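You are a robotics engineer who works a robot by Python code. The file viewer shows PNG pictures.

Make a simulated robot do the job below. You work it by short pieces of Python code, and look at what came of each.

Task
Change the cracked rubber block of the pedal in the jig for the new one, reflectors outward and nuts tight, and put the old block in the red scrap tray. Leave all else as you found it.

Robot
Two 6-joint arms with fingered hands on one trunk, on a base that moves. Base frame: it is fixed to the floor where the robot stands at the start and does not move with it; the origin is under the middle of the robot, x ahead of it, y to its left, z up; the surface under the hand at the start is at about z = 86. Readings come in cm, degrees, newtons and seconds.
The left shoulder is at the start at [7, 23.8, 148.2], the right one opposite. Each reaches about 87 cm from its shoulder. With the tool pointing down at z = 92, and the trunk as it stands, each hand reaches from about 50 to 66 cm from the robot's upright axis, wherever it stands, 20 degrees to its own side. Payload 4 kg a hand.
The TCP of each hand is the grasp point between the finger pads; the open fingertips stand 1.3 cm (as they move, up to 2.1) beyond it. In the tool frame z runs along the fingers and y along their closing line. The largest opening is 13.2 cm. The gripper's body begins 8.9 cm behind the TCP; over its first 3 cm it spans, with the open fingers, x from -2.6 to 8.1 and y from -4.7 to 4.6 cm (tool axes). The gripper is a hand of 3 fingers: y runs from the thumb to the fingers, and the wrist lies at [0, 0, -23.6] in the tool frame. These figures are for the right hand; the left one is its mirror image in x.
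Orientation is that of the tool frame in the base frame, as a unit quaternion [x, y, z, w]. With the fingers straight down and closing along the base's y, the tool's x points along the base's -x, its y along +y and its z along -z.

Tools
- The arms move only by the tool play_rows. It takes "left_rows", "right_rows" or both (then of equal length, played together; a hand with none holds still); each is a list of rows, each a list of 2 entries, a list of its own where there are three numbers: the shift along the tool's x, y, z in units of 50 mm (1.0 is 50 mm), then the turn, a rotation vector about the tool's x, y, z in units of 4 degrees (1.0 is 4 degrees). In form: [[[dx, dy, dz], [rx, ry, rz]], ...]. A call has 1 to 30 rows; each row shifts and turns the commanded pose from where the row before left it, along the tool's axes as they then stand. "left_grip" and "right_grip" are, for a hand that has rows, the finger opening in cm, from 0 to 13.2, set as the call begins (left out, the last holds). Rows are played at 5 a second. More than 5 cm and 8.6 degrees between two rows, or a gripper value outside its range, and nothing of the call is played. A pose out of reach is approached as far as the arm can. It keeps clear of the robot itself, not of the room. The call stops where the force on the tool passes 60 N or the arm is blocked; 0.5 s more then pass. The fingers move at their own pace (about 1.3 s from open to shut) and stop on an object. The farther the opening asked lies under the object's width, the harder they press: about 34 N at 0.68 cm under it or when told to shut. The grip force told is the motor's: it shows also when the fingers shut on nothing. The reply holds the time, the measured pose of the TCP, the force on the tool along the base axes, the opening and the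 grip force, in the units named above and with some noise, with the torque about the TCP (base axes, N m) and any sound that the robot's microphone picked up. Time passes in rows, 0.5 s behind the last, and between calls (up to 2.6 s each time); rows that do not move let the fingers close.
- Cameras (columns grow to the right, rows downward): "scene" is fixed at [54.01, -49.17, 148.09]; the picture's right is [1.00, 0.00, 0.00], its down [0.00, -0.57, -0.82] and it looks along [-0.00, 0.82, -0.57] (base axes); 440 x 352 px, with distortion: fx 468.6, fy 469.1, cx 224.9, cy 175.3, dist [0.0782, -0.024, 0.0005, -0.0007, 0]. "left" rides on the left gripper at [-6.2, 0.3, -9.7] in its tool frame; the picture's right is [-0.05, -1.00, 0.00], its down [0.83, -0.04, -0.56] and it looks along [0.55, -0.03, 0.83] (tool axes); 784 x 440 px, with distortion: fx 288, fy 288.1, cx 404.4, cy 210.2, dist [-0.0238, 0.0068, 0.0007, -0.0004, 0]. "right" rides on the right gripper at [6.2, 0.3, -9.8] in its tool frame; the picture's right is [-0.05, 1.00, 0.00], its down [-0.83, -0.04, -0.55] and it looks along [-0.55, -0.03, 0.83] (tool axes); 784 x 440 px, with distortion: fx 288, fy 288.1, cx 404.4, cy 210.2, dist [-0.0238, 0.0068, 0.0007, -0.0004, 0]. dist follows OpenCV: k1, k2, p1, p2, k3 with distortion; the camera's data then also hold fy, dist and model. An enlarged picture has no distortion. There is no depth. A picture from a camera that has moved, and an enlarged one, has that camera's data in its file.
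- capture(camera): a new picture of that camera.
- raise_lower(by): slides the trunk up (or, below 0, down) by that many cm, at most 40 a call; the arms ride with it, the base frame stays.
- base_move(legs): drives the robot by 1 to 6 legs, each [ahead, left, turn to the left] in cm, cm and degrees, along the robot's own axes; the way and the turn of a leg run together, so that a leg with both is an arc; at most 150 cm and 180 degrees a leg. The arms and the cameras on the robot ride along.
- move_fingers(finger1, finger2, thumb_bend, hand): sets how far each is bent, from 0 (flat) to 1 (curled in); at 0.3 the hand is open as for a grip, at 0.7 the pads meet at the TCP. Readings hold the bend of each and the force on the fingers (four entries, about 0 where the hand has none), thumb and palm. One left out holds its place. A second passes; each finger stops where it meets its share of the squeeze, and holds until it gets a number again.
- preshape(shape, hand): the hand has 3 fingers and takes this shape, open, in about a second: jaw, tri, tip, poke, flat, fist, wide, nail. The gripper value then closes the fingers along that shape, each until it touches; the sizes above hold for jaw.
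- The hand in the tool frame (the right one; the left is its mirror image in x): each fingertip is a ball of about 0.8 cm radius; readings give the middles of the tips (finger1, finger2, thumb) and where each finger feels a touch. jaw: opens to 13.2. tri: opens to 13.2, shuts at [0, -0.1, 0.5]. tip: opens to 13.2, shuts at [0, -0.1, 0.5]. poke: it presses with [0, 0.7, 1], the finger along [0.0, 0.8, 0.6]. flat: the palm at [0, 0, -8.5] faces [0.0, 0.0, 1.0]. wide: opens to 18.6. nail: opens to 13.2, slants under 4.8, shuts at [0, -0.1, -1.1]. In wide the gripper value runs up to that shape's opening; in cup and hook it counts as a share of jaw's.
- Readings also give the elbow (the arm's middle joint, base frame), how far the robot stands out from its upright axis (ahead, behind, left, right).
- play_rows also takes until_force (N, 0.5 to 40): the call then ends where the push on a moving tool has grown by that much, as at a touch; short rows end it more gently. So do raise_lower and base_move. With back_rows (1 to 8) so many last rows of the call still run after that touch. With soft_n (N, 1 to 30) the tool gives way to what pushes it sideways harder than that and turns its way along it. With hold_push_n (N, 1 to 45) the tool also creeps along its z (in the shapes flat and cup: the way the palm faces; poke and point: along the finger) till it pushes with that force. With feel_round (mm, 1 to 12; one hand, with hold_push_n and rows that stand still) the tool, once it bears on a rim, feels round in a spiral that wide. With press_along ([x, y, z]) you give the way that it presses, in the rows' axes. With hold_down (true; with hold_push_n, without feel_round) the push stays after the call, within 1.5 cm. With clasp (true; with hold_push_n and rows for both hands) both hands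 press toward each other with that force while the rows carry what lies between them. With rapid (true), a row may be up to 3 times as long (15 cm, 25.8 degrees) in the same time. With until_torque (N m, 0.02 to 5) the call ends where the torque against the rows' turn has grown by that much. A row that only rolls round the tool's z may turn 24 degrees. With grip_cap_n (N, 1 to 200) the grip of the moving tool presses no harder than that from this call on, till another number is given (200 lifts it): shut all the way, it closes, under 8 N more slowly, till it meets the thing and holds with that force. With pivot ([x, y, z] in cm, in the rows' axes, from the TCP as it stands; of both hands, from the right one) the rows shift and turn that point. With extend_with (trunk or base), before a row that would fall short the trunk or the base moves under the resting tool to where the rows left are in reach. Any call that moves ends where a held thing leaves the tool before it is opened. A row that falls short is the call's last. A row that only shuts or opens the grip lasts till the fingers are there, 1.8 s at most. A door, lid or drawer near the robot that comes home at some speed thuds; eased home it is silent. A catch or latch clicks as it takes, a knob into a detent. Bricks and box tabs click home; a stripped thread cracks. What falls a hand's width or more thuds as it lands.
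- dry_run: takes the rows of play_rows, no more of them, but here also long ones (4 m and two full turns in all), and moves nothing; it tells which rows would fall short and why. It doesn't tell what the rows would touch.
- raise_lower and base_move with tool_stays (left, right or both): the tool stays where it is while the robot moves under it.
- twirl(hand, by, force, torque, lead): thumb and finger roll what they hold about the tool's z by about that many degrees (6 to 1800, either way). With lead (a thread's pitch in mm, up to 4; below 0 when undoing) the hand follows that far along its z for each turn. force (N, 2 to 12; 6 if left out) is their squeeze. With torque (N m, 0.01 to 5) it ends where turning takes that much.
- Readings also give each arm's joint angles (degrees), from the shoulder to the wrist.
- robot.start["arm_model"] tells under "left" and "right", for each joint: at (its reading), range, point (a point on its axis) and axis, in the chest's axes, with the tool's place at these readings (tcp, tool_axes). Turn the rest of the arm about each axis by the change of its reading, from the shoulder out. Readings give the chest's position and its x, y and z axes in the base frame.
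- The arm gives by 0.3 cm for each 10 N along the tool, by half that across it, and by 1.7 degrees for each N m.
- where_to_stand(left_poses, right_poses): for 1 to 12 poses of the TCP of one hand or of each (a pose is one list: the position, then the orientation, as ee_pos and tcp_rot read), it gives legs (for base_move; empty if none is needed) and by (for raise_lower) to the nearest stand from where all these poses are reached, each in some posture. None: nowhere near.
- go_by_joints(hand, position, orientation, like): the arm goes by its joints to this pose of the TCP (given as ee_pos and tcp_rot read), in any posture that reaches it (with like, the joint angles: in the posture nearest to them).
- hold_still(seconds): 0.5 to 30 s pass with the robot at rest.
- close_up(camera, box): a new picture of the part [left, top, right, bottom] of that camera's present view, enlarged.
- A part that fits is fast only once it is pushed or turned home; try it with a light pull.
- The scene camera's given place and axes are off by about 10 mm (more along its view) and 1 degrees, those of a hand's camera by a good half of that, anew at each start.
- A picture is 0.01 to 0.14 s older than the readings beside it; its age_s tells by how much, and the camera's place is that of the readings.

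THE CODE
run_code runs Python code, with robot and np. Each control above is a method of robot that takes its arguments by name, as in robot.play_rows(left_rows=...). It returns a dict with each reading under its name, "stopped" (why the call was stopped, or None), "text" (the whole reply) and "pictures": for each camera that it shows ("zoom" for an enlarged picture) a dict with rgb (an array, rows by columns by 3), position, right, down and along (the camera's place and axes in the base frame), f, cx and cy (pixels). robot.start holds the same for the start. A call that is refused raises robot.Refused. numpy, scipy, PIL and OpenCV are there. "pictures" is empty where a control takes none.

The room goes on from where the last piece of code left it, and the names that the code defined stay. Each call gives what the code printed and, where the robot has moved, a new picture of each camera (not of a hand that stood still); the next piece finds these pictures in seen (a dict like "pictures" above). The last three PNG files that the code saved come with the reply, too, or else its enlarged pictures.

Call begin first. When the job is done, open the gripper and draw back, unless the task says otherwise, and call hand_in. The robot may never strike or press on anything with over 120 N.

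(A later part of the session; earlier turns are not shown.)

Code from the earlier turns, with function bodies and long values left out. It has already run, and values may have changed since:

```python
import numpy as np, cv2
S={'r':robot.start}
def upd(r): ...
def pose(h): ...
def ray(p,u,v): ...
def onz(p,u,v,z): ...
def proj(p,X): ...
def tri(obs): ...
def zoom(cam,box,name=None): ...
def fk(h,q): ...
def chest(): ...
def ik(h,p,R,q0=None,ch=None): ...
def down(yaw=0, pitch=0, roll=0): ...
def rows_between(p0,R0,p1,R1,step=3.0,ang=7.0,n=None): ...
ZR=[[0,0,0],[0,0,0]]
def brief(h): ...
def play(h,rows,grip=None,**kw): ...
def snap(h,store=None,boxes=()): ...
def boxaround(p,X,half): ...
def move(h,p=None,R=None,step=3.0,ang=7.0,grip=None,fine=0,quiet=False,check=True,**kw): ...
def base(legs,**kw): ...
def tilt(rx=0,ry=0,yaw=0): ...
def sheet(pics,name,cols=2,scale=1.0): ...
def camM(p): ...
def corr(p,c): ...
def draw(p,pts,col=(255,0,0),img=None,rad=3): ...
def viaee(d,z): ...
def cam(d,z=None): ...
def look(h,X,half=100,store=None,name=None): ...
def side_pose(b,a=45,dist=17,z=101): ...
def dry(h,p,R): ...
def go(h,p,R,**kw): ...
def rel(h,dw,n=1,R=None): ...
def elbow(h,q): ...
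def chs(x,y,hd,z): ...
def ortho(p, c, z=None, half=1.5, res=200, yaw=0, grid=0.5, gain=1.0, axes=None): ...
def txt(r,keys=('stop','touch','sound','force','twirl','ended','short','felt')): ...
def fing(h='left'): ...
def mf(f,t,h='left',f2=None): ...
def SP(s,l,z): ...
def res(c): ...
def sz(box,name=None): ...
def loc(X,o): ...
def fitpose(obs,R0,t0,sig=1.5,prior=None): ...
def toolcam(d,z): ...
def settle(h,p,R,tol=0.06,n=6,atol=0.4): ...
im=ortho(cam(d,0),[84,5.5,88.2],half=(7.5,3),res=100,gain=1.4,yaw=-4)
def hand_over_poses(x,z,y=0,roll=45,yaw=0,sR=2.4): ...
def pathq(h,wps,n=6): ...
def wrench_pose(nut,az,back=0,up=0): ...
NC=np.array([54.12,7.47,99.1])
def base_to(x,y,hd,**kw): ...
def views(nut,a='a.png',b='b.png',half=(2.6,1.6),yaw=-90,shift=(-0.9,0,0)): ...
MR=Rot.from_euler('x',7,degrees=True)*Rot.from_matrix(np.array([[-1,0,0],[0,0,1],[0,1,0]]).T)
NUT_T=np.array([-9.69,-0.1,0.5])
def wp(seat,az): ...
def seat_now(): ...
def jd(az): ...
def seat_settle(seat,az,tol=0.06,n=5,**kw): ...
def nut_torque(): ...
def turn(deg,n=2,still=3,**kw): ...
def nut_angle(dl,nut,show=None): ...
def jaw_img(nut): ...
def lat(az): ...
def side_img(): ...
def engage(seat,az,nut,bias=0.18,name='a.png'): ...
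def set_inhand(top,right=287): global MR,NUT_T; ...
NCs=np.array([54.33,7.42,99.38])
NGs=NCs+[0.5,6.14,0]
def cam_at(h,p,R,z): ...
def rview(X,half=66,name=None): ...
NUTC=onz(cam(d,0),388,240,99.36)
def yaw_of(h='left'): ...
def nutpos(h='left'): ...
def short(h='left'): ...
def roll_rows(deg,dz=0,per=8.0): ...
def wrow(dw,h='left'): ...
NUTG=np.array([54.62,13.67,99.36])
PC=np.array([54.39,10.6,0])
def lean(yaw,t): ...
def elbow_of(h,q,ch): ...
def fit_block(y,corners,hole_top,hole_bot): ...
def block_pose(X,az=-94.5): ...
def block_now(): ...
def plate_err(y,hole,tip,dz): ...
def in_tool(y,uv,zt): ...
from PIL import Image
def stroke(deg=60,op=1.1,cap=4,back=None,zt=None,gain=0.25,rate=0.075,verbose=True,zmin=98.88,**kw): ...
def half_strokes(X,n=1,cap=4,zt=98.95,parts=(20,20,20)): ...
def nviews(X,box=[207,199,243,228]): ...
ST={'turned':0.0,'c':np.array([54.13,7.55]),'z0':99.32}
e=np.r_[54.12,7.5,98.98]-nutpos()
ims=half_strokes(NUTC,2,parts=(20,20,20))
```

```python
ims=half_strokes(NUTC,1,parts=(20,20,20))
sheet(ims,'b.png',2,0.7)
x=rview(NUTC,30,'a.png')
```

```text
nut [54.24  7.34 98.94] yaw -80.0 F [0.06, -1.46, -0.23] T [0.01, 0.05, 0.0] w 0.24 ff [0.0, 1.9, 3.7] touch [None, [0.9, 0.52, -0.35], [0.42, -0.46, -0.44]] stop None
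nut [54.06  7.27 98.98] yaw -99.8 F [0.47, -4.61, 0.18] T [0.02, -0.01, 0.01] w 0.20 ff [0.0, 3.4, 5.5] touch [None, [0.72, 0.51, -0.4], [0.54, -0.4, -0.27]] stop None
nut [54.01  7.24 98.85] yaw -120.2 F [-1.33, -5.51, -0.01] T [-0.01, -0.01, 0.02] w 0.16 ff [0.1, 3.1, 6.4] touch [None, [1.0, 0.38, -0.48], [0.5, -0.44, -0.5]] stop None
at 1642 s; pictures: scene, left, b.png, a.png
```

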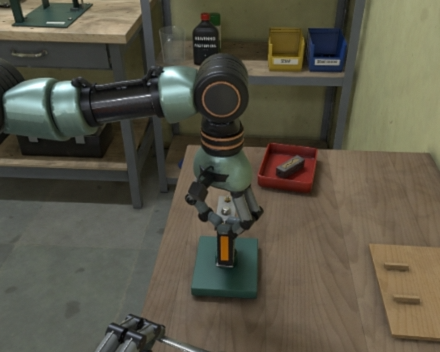

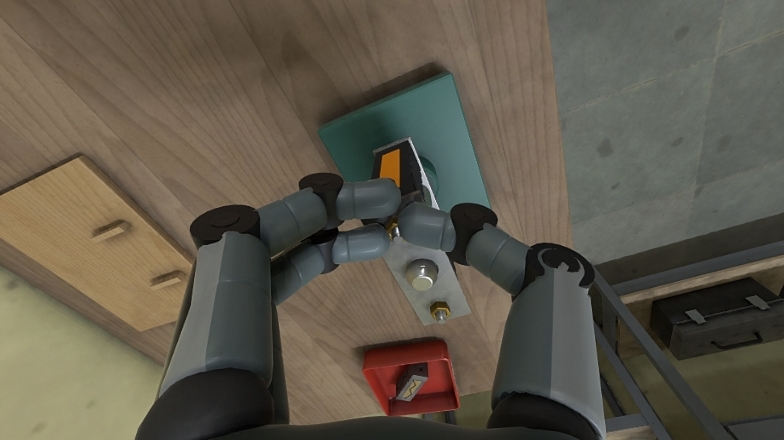

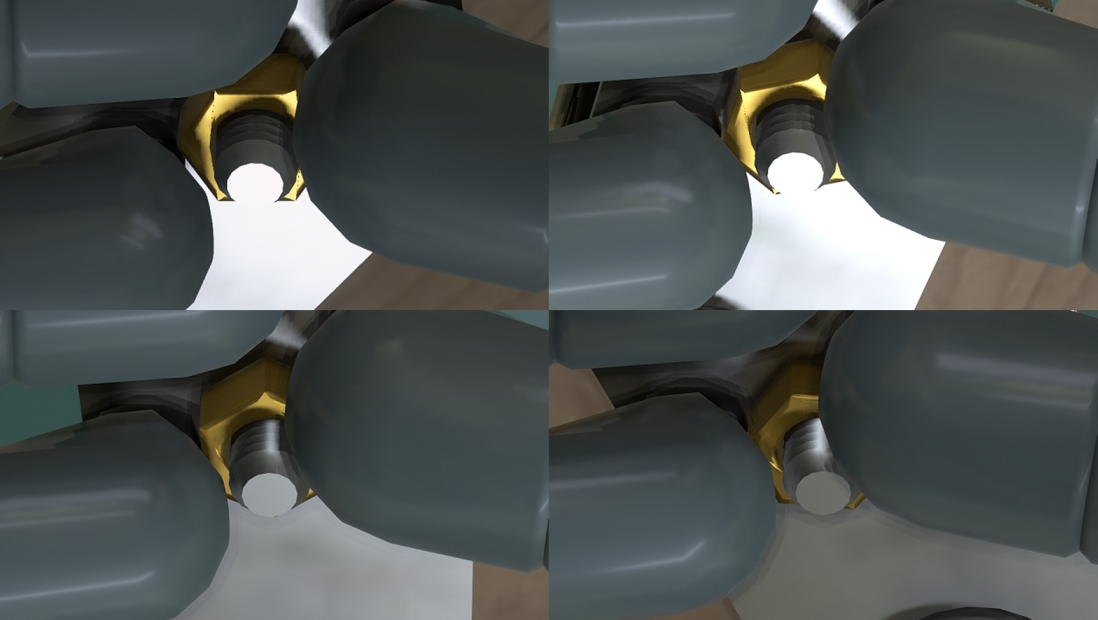

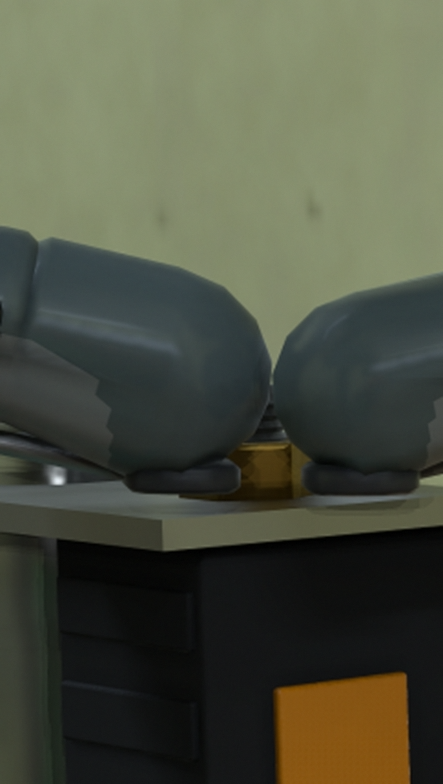

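```python
r=play('left',[ZR]*3,1.8)
r=play('left',rel('left',[0,0,2.5],4)+[ZR],None)
go('left',np.array([54.4,11.2,103.0]),down(-94.7),step=2,ang=7,grip=4.5)
r=play('left',[ZR]*2,None)
yC=look('left',NUTC,40); yG=look('left',NUTG,40)
ims=[ortho(cam(yC,0),[54.2,7.45],99.3,half=1.2,res=420,yaw=0,grid=0.5),ortho(cam(yG,0),[54.7,13.6],99.3,half=1.2,res=420,yaw=0,grid=0.5)]
sheet(ims,'b.png',2)
x=rview(PC+[0,0,99.3],60,'a.png')
```

```text
left p [ 54.3   11.13 103.01] z [-0.    -0.003 -1.   ] y [ 0.997 -0.075  0.   ] F [-0.5, 0.0, -0.5] T [0.0, 0.01, 0.03] w 4.35 g 0.0 q [29.3, -3.6, 0.0, 77.5, -3.1, -106.7, -4.1] stop None
at 1648 s; pictures: scene, left, a.png
```

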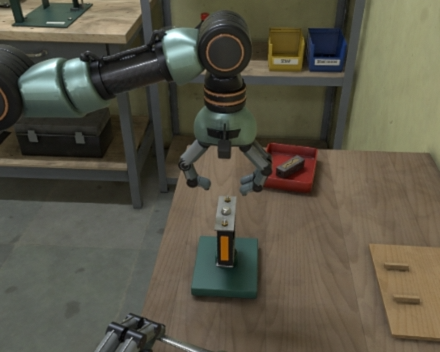

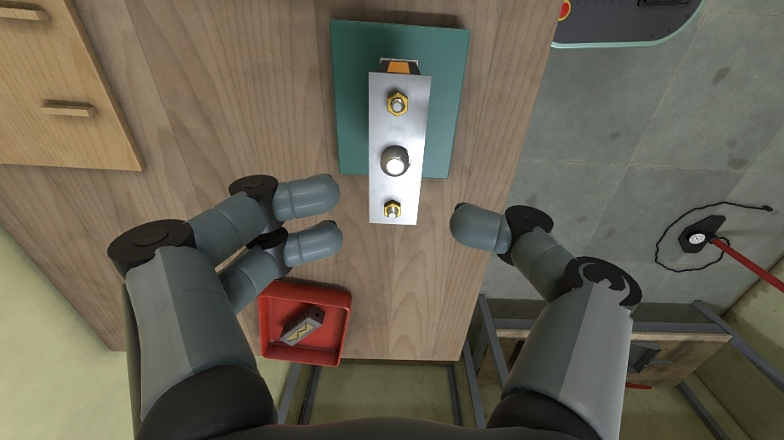

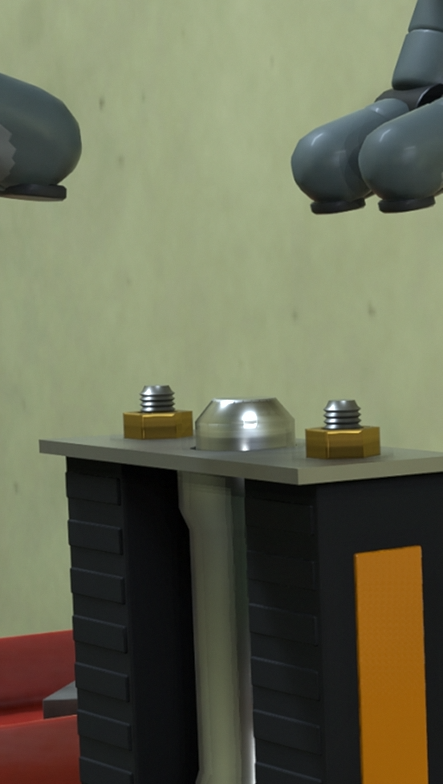

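```python
print([type(i) for i in ims], getattr(ims[0],'shape',None))
def cat(ims,name,cols=None):
    a=[np.array(i['rgb'] if isinstance(i,dict) else i) for i in ims]
    h=max(i.shape[0] for i in a)
    a=[np.pad(i,((0,h-i.shape[0]),(0,4),(0,0))) for i in a]
    Image.fromarray(np.hstack(a).astype(np.uint8)).save(name)
cat(ims,'n1.png')
print(NCs,NGs,NUT_T,MR.as_quat() if hasattr(MR,'as_quat') else MR)
for az in (-39,-15,0,15):
    print(az,wp(NCs,az)[0].round(2),wp(NCs,az)[1].as_matrix().round(2).tolist(), jd(az).round(2), lat(az).round(2))
import dis
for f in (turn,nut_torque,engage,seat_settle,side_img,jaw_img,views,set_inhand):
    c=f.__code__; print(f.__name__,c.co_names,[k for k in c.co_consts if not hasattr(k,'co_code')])
```

```text
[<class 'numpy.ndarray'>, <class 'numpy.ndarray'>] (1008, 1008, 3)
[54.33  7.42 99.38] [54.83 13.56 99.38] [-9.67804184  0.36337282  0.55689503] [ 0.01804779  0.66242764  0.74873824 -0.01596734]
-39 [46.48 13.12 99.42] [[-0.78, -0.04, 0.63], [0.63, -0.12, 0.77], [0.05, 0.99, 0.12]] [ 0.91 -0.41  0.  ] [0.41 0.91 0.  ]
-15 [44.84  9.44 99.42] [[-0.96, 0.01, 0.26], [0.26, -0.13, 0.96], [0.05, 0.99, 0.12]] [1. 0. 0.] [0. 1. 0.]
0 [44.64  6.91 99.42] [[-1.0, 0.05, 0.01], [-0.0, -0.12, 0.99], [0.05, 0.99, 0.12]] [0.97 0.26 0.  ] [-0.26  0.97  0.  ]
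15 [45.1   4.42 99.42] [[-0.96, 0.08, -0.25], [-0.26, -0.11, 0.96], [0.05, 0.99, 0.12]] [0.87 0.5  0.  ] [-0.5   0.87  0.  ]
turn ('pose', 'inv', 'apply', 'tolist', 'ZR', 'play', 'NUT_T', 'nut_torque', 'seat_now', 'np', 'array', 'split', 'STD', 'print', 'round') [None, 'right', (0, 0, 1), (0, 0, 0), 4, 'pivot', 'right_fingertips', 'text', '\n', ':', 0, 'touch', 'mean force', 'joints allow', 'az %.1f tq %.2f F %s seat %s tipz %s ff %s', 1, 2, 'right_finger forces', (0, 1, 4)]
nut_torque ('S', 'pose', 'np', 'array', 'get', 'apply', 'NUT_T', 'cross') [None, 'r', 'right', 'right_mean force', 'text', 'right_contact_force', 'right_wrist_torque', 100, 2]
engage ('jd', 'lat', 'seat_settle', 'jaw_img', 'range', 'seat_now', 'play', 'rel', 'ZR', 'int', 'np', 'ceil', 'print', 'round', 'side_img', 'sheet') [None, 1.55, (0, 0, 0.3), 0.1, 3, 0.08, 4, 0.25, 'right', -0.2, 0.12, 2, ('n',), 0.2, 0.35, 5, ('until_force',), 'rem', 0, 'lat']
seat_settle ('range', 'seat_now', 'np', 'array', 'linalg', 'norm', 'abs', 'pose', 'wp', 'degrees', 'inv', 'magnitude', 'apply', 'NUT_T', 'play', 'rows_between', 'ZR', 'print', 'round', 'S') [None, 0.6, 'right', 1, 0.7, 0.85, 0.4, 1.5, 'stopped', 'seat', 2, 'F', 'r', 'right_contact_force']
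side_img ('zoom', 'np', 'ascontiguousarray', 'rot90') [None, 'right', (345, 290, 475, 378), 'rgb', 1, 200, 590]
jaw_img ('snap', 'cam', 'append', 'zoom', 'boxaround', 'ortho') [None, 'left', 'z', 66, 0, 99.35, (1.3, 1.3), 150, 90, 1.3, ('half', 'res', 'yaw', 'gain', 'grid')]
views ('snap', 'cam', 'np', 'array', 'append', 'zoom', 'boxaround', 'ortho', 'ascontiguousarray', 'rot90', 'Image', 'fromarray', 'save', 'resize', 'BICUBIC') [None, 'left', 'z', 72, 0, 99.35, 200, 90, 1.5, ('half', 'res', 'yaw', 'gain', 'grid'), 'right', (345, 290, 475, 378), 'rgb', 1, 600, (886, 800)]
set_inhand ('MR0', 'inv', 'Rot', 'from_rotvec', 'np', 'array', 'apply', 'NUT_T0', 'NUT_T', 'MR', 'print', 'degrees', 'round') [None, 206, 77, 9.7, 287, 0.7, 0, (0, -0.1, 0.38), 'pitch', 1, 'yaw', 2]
at 1648 s; pictures: none, as the robot has not moved
```

View n1.png

```text
The path n1.png is not an absolute path, it should start with `/`. Maybe you meant /n1.png?
```

```python
import cv2, os
print(os.getcwd())
cat([cv2.resize(i,(560,560),interpolation=cv2.INTER_AREA) for i in ims],'b.png')
si=side_img(); Image.fromarray(si).save('a.png'); print(si.shape)
```

```text
/workdir/runs/start0
(390, 443, 3)
at 1648 s; pictures: b.png, a.png
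```

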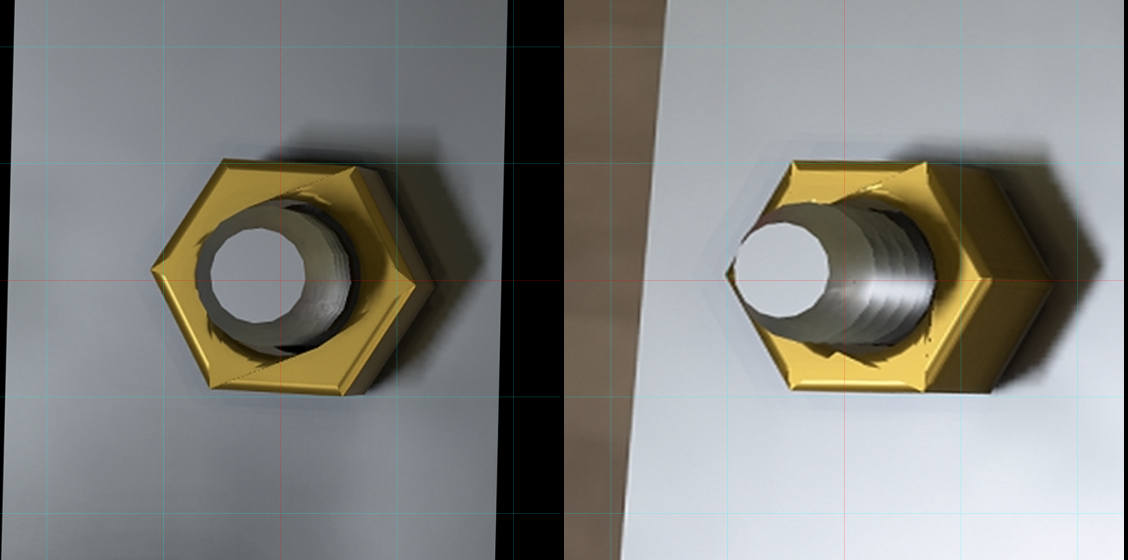

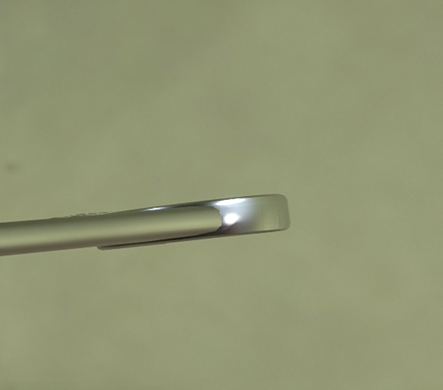

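```python
import glob
fs=sorted(glob.glob('*_zoom.png'),key=lambda s:int(s.split('_')[0]))
print(len(fs),fs[:3],fs[-3:])
sel=[f for f in fs if 895<=int(f.split('_')[0])<=1090]
print(sel)
im=Image.open(sel[0]); print(im.size,im.info)
```

```text
0 [] []
[]
Traceback (most recent call last):
  File "code182", line 6, in <module>
    im=Image.open(sel[0]); print(im.size,im.info)
                  ~~~^^^
IndexError: list index out of range
at 1648 s; pictures: none, as the robot has not moved
```

```python
x=rview(NUTG,30,'a.png'); x=rview(NUTC,30,'b.png'); x=rview(NUTC,66,'c.png')
```

```text
at 1650 s; pictures: scene, a.png, b.png, c.png
```

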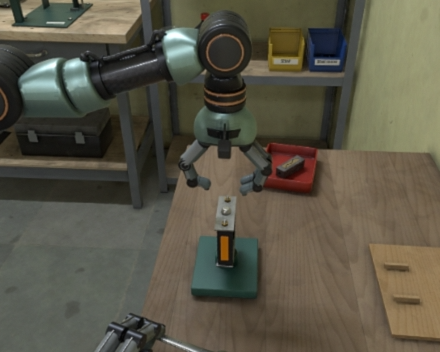

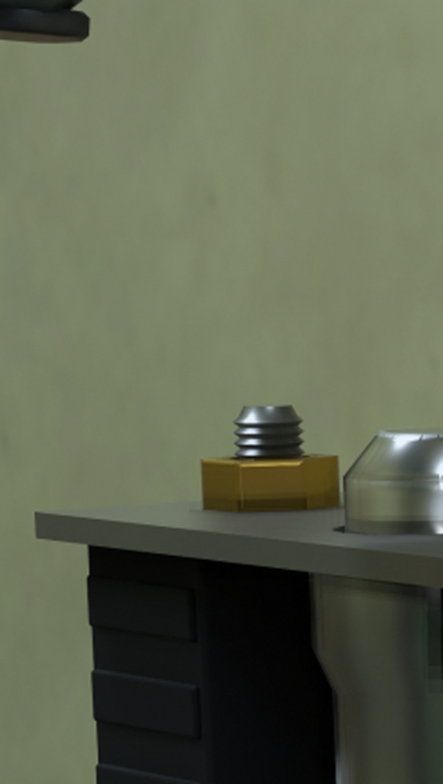

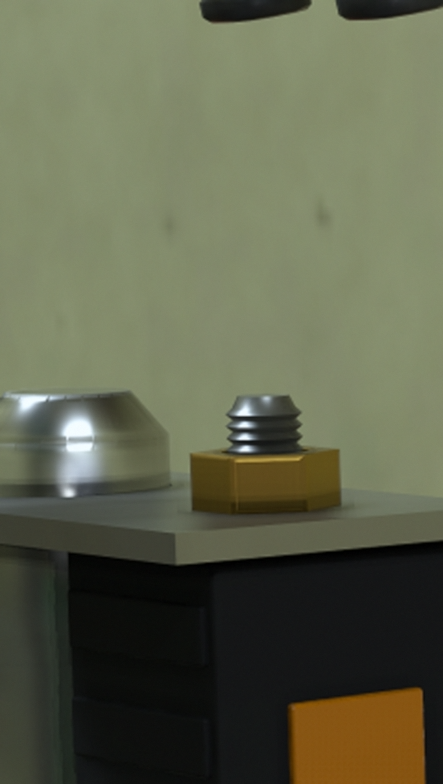

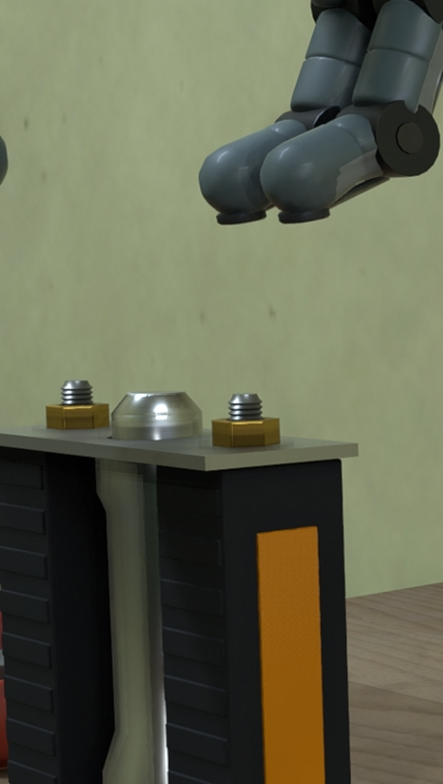

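```python
set_inhand(194,289)
go('left',np.array([54,16,107.0]),down(-60),step=2.5,ang=7)
upd(robot.preshape(shape='jaw',hand='left'))
pr,Rr=wp(NCs,5)
pre=pr+[-3,0,5]
print(pre, pre-[4,23.8,0])
go('right',pre-[4,23.8,0],Rr,step=2.5,ang=6)
base_to(2,13,0)
upd(robot.raise_lower(by=-9,tool_stays='both')); print(S['r']['chest position'], S['r']['stopped'])
print(brief('right')); print(brief('left'))
```

```text
pitch 0.9 yaw 0.2 [-9.69  0.06  0.48]
left p [ 53.91  16.32 107.05] z [-0.003 -0.001 -1.   ] y [ 0.867  0.498 -0.003] F [0.1, 0.9, -0.5] T [0.0, -0.01, -0.01] w 4.35 g 0.1 q [30.6, 3.5, 0.0, 82.9, 3.3, -113.4, 29.0] stop None
[ 41.72351922   6.06914408 104.41830115] [ 37.72351922 -17.73085592 104.41830115]
right p [ 37.79 -17.73 104.65] z [-0.092  0.988  0.122] y [ 0.031 -0.12   0.992] F [0.5, -0.6, -0.5] T [0.03, 0.02, -0.03] w 0.01 g 33.8 q [5.6, 8.5, 0.0, 62.9, 102.7, -100.7, -109.2] stop None
base [1.8, 13.69, 0.5] None [2.3, 13.83, 147.09]
[2.24, 13.63, 146.01] None
right p [ 41.69   6.49 104.46] z [-0.092  0.988  0.122] y [ 0.031 -0.12   0.992] F [0.1, -0.9, -0.9] T [0.0, 0.01, 0.02] w 0.01 g 33.7 q [4.7, 8.8, 0.0, 66.2, 103.4, -100.1, -106.9] stop None
None
left p [ 57.93  40.29 107.26] z [-0.002  0.001 -1.   ] y [ 0.867  0.498 -0.001] F [0.0, -0.8, 0.0] T [0.0, 0.01, -0.02] w 13.21 g 0.1 q [31.3, 3.5, 0.0, 83.9, 3.2, -115.1, 28.9] stop None
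None
at 1659 s; pictures: scene, right, left
```

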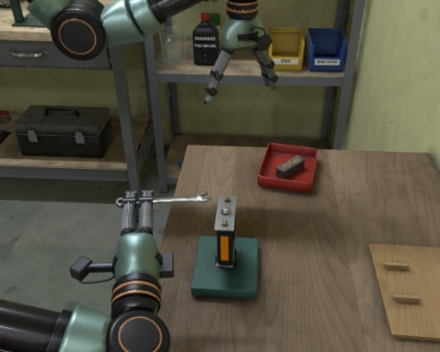

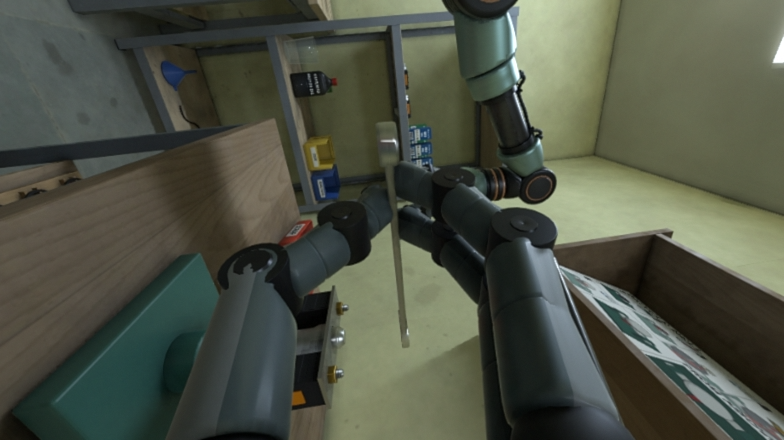

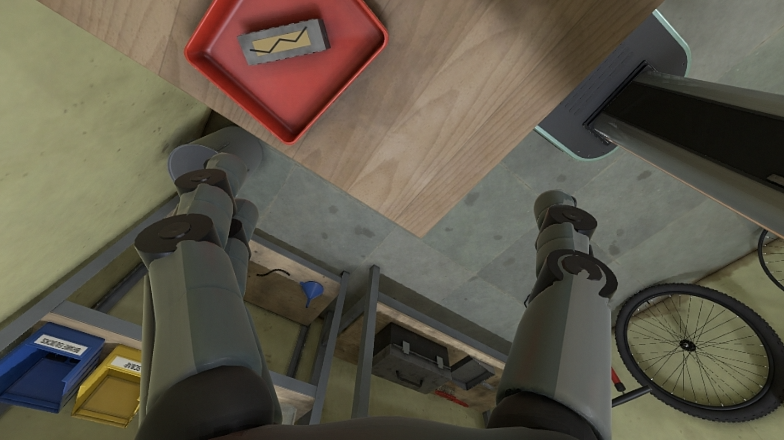

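```python
LC=(np.array(NC)+[2,11,7],tilt(-35,-10,-90)); print(LC[0],LC[1].as_matrix().round(2))
for tz in (146,138):
    ch=chs(1.8,13.69,0.5,tz)
    print(tz,np.round(ik('left',LC[0],LC[1],ch=ch)[0]),ik('left',LC[0],LC[1],ch=ch)[1])
    for az in (15,12,-20,-39):
        for nm,s in (('C',NCs),('G',NGs)):
            q,e=ik('right',*wp(s,az),q0=S['r']['right_joint angles'],ch=ch); print('   ',nm,az,np.round(q),round(e,2))
```

```text
[ 56.12  18.47 106.1 ] [[ 0.05  0.99  0.16]
 [ 0.82  0.05 -0.57]
 [-0.57  0.16 -0.8 ]]
146 [ 19. -10.   0.  91.  25. -97.   8.] 6.015294344710688e-10
    C 15 [  35.    8.    0.   11.   86. -111. -134.] 1.38
    G 15 [  35.    2.    0.   11.   85. -106. -133.] 1.25
    C 12 [  34.    8.    0.   11.   88. -110. -134.] 0.67
    G 12 [  34.    2.    0.   11.   87. -104. -134.] 0.55
    C -20 [  -3.    2.    0.   65.  108.  -77. -120.] 0.0
    G -20 [  -1.   -5.    0.   63.  102.  -74. -121.] 0.0
    C -39 [ -12.   -6.    0.   73.  113.  -59. -129.] 0.0
    G -39 [ -10.  -14.    0.   69.  108.  -57. -132.] 0.0
138 [  24.  -11.    0.   99.   25. -109.   14.] 5.379352289700419e-14
    C 15 [  19.    9.    0.   52.  100. -112. -106.] 0.0
    G 15 [  19.    3.    0.   53.   94. -108. -105.] 0.0
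    C 12 [  16.    9.    0.   57.  101. -108. -105.] 0.0
    G 12 [  16.    2.    0.   57.   96. -104. -104.] 0.0
    C -20 [  -9.    3.    0.   87.  105.  -72. -104.] 0.0
    G -20 [  -8.   -6.    0.   86.   95.  -71. -104.] 0.0
    C -39 [ -18.   -8.    0.   94.  101.  -55. -112.] 0.0
    G -39 [ -17.  -18.    0.   91.   93.  -55. -114.] 0.0
at 1659 s; pictures: none, as the robot has not moved
```

```python
go('left',LC[0]+[0,6,1],LC[1],step=2.5,ang=7,grip=3)
upd(robot.raise_lower(by=-8,tool_stays='both')); print(S['r']['chest position'], S['r']['stopped'])
go('left',LC[0],LC[1],step=2.5,ang=7)
AZ=11.8
s0=np.array(NCs)-jd(AZ)*2.2+[0,0,1.0]
go('right',*wp(s0,AZ),step=1.5,ang=5)
seat_settle(np.array(NCs)-jd(AZ)*1.8+[0,0,0.3],AZ,tol=0.1,n=3)
views(NC)
```

```text
left p [ 56.06  24.47 107.03] z [ 0.165 -0.568 -0.806] y [0.985 0.052 0.165] F [-0.4, -0.5, 0.4] T [-0.03, -0.02, -0.01] w 3.39 g 0.1 q [18.4, 0.2, 0.0, 94.8, 35.6, -99.7, 9.8] stop None
[2.15, 13.55, 137.62] None
left p [ 56.12  18.72 106.16] z [ 0.16  -0.572 -0.805] y [0.985 0.045 0.165] F [0.5, -0.1, 0.7] T [0.01, 0.0, -0.01] w 3.21 g 0.0 q [24.0, -11.3, 0.0, 99.9, 25.5, -109.6, 14.3] stop None
right p [ 42.97   3.68 100.38] z [-0.204  0.97   0.13 ] y [ 0.045 -0.123  0.991] F [0.5, -0.2, 0.3] T [0.0, -0.01, -0.02] w 0.01 g 34.2 q [9.8, 11.6, 0.0, 67.0, 105.6, -107.0, -100.2] stop None
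seat [52.66  6.63 99.68] 11.6 F [0.0, 0.5, -1.2]
at 1667 s; pictures: scene, right, left, a.png, b.png
```

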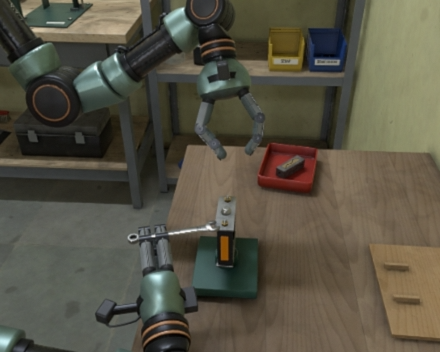

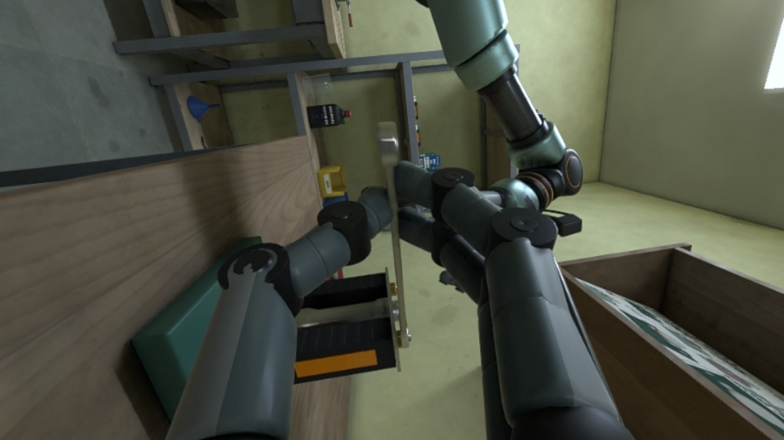

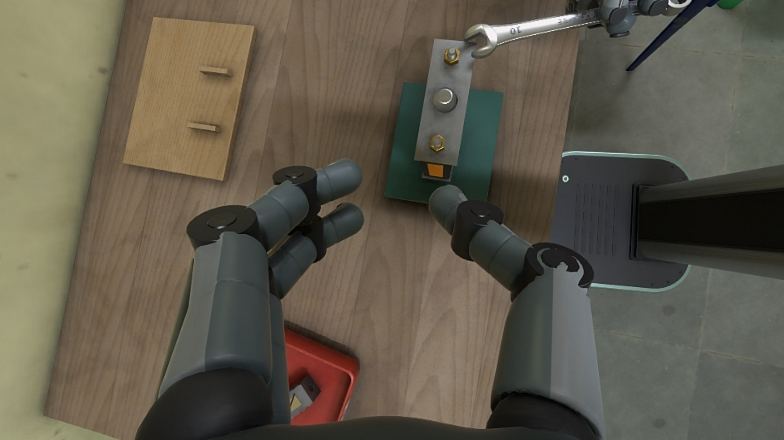

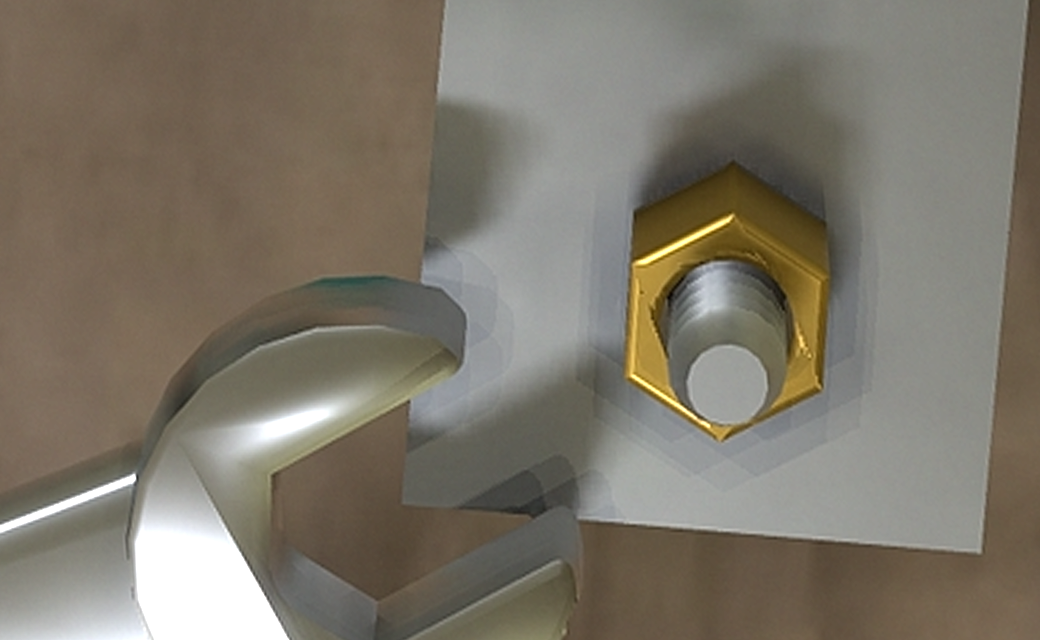

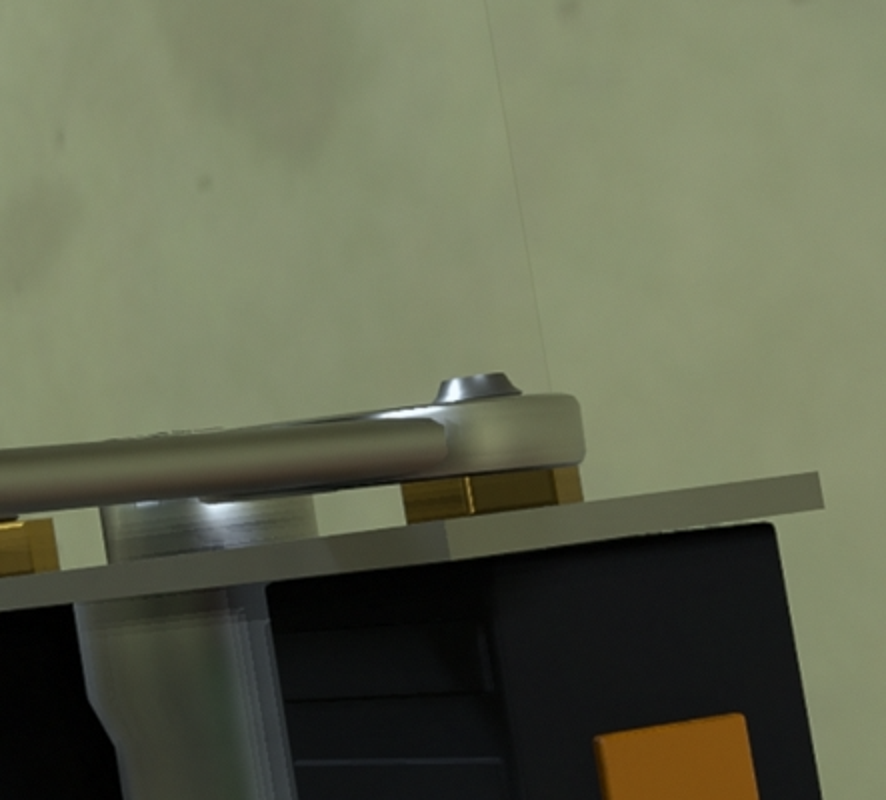

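```python
engage(np.array(NCs),AZ,NC,bias=0.07,name='c.png')
print(seat_now())
views(NC)
```

```text
seat [52.97  6.82 99.63] 11.6 F [0.7, -0.1, -0.3]
seat [52.85  6.88 99.58] 11.6 F [0.4, -0.1, -0.4]
STOPPED stopped in row 17 (right hand): the force on the tool changed by as much as was asked; the commanded pose now lies on the row's line, as far along as the tool got
rem -0.14 lat 0.11
(array([54.41620395,  7.58114819, 99.58757913]), np.float64(11.630134037888984))
at 1676 s; pictures: scene, right, c.png, a.png, b.png
```

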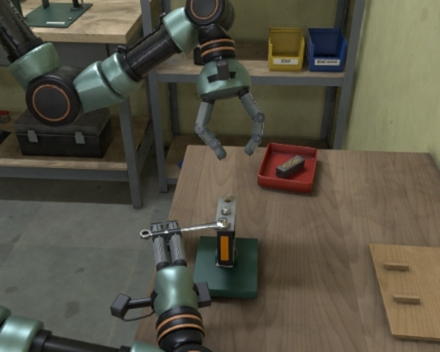

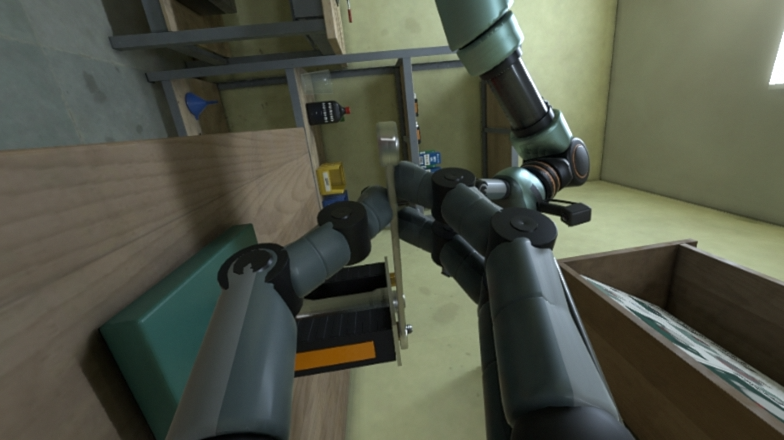

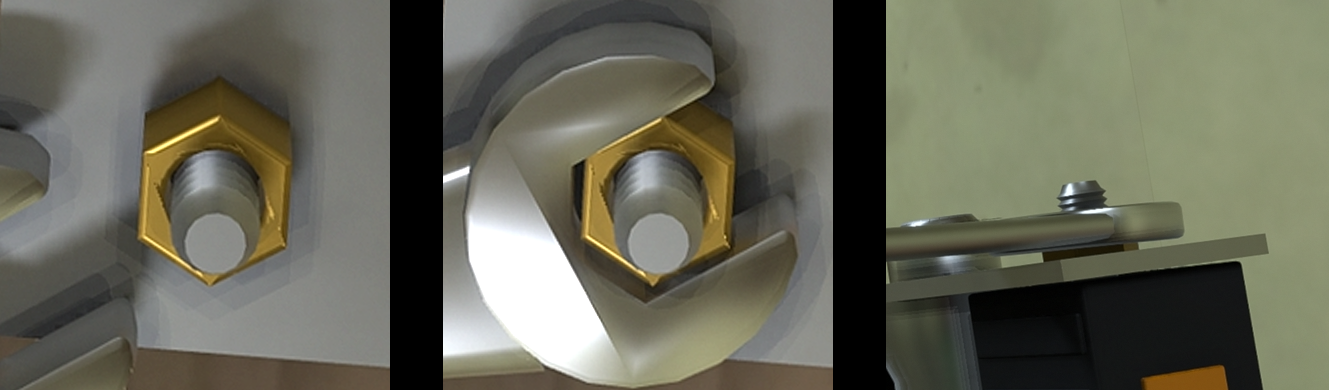

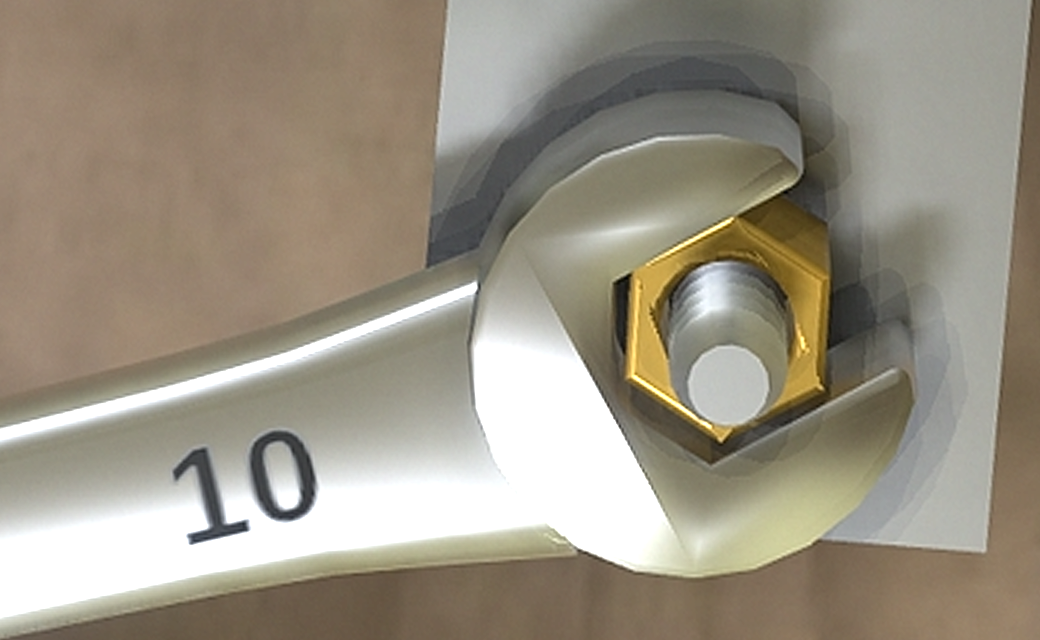

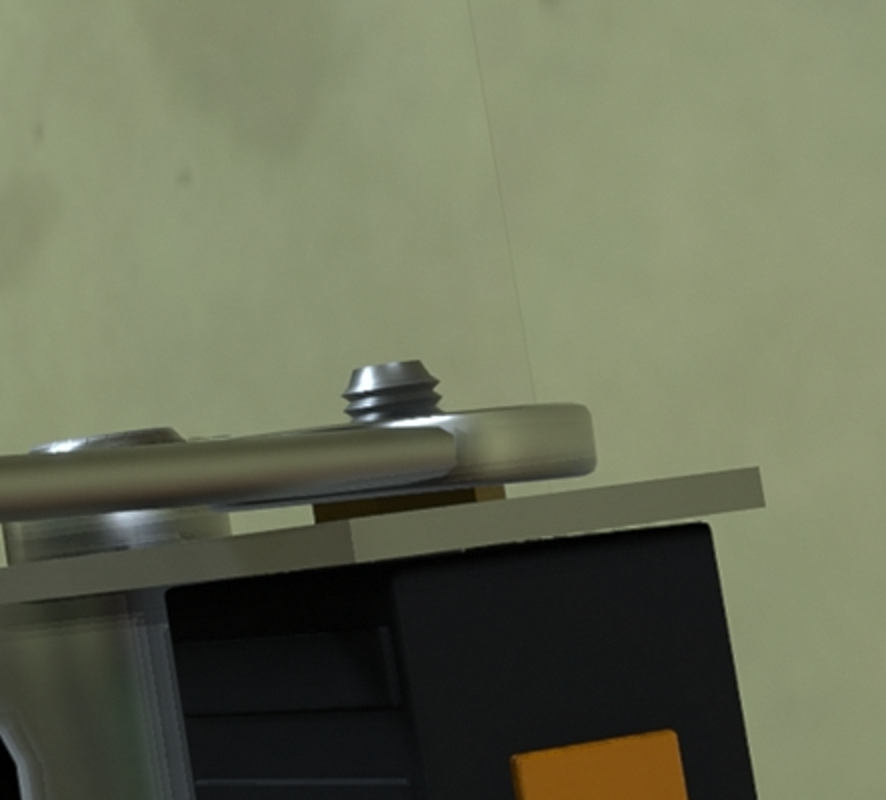

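```python
r=play('right',rel('right',[0,0,-0.05],1)+[ZR]*4,None)
print('start tq',nut_torque())
ims=[]
for i in range(6):
    turn(-5,n=2,still=4)
    tq=nut_torque()
    if i%2==1: ims.append(jaw_img(NC))
    if abs(tq)>0.4 or S['r']['stopped']: break
cat(ims+[side_img()],'c.png')
```

```text
start tq (np.float64(0.02585307205040554), array([-2.47, -0.48, -0.59]))
az 6.7 tq -0.02 F [-2.5 -0.6 -0.7] seat [54.43  7.42 99.7 ] tipz [0.43 0.32 0.3 ] ff [16.9 15.2 32.7] []
Traceback (most recent call last):
  File "code188", line 8, in <module>
    if abs(tq)>0.4 or S['r']['stopped']: break
       ~~~^^^^
TypeError: bad operand type for abs(): 'tuple'
at 1678 s; pictures: scene, right
```

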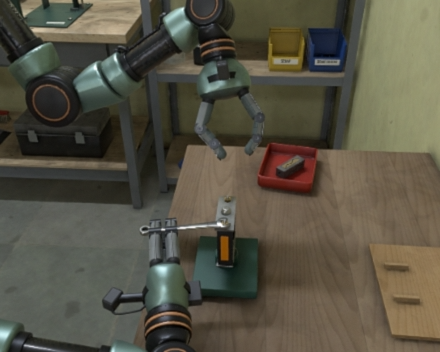

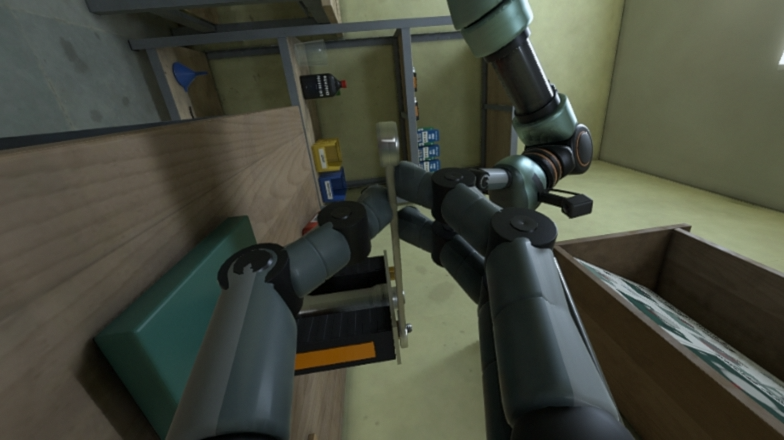

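```python
r=play('right',rel('right',[0,0,-0.08],1)+[ZR]*2,None)
ims=[]
for i in range(6):
    turn(-5,n=2,still=5)
    tq=nut_torque()[0]
    if i%2==1: ims.append(jaw_img(NC))
    if abs(tq)>0.4 or S['r']['stopped']: break
cat(ims+[side_img()],'c.png')
```

```text
az 1.6 tq -0.04 F [-2.5 -0.2 -0.2] seat [54.35  7.43 99.39] tipz [0.43 0.32 0.3 ] ff [16.3 16.  32.5] []
az -3.1 tq -0.01 F [-2.8 -0.1 -0.4] seat [54.46  7.51 99.46] tipz [0.43 0.32 0.3 ] ff [16.6 15.5 32.6] []
az -8.1 tq -0.06 F [-1.8 -0.3 -0.8] seat [54.33  7.41 99.62] tipz [0.43 0.32 0.3 ] ff [17.  15.2 32.7] []
az -13.4 tq -0.01 F [-1.5 -0.1 -0.2] seat [54.42  7.48 99.59] tipz [0.43 0.32 0.3 ] ff [16.7 15.1 32.4] []
az -18.1 tq -0.05 F [-3.7  0.5 -0.5] seat [54.31  7.51 99.51] tipz [0.43 0.32 0.3 ] ff [17.  14.8 32.5] []
az -23.2 tq -0.04 F [-2.8  0.6 -0.5] seat [54.33  7.54 99.58] tipz [0.43 0.32 0.3 ] ff [16.5 15.6 32.3] []
at 1689 s; pictures: scene, right, c.png
```

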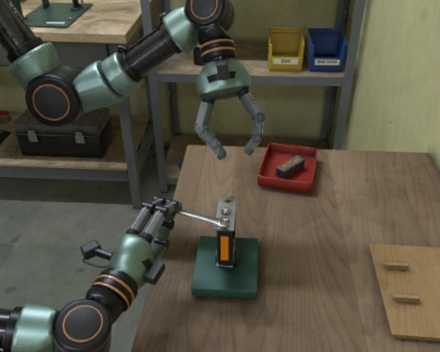

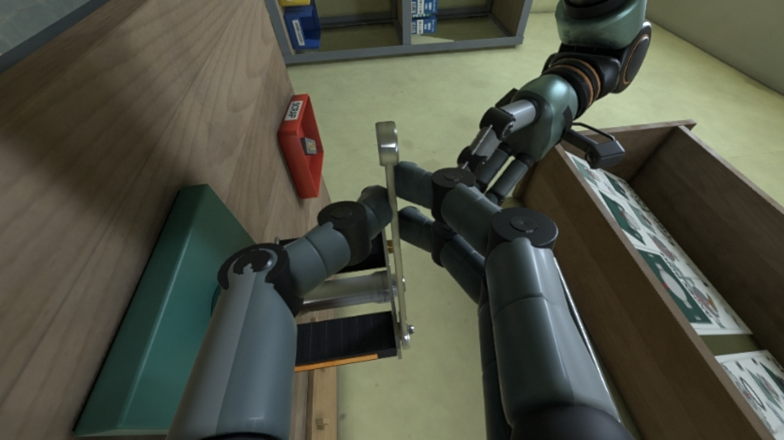

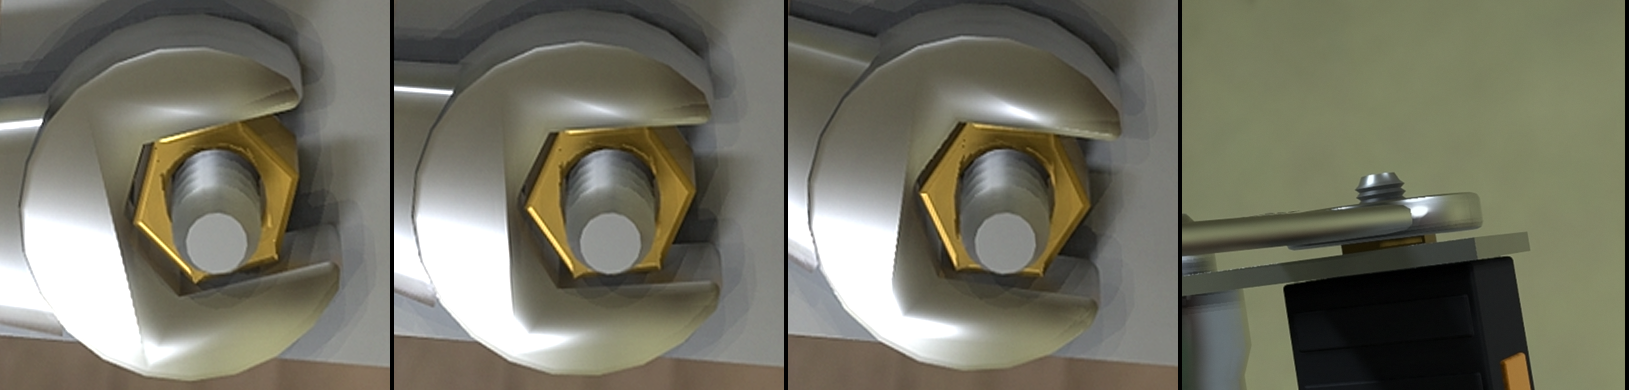

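```python
def tq_mean(n=3):
    v=[]
    for i in range(n):
        play('right',[ZR]*5,None); v.append(nut_torque()[0])
    return np.round(v,2)
print(tq_mean())
r=play('right',rel('right',[0,0,-0.08],1)+[ZR]*2,None)
ims=[]
for i in range(5):
    turn(-4,n=2,still=5)
    tq=nut_torque()[0]
    print('   T',S['r']['right_wrist_torque'],'q',S['r']['right_joint angles'])
    if i in (1,4): ims.append(jaw_img(NC))
    if abs(tq)>0.4 or S['r']['stopped']: break
print(tq_mean())
cat(ims+[side_img()],'c.png')
```

```text
[-0.04 -0.05 -0.08]
az -27.3 tq -0.03 F [-3.3  1.  -0.3] seat [54.41  7.57 99.47] tipz [0.43 0.32 0.3 ] ff [16.3 15.9 32.3] []
   T [-0.03, 0.0, -0.01] q [-13.8, -0.7, 0.0, 92.2, 103.0, -64.6, -105.6]
az -31.3 tq -0.06 F [-2.8  0.8 -0.1] seat [54.48  7.47 99.48] tipz [0.43 0.32 0.3 ] ff [16.4 15.8 32.4] []
   T [-0.03, 0.02, 0.0] q [-15.8, -3.1, 0.0, 93.8, 102.0, -61.1, -106.8]
az -35.4 tq -0.01 F [-0.1 -0.7 -0.1] seat [54.37  7.53 99.35] tipz [0.41 0.32 0.3 ] ff [15.8 16.4 32.1] []
   T [-0.05, -0.01, -0.05] q [-17.6, -6.0, 0.0, 94.9, 101.2, -57.7, -109.3]
az -39.1 tq -0.03 F [-1.9  0.6  0.3] seat [54.39  7.5  99.22] tipz [0.41 0.47 0.3 ] ff [15.6 16.8 32. ] []
   T [-0.08, -0.04, -0.03] q [-18.9, -8.5, 0.0, 95.4, 100.5, -54.8, -111.3]
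az -40.6 tq -0.03 F [-1.3  0.1 -0.4] seat [54.45  7.52 99.32] tipz [0.42 0.47 0.3 ] ff [16.5 15.8 32.6] ["right hand out of reach, approached as far as the arm can: row 2 (row 2: the arm would meet the robot's body; short by 0.4 cm and 2.0 degrees)"]
   T [-0.05, 0.03, -0.04] q [-19.3, -9.6, 0.0, 95.5, 100.3, -53.8, -112.0]
[-0.04 -0.06 -0.02]
at 1704 s; pictures: scene, right, c.png
```

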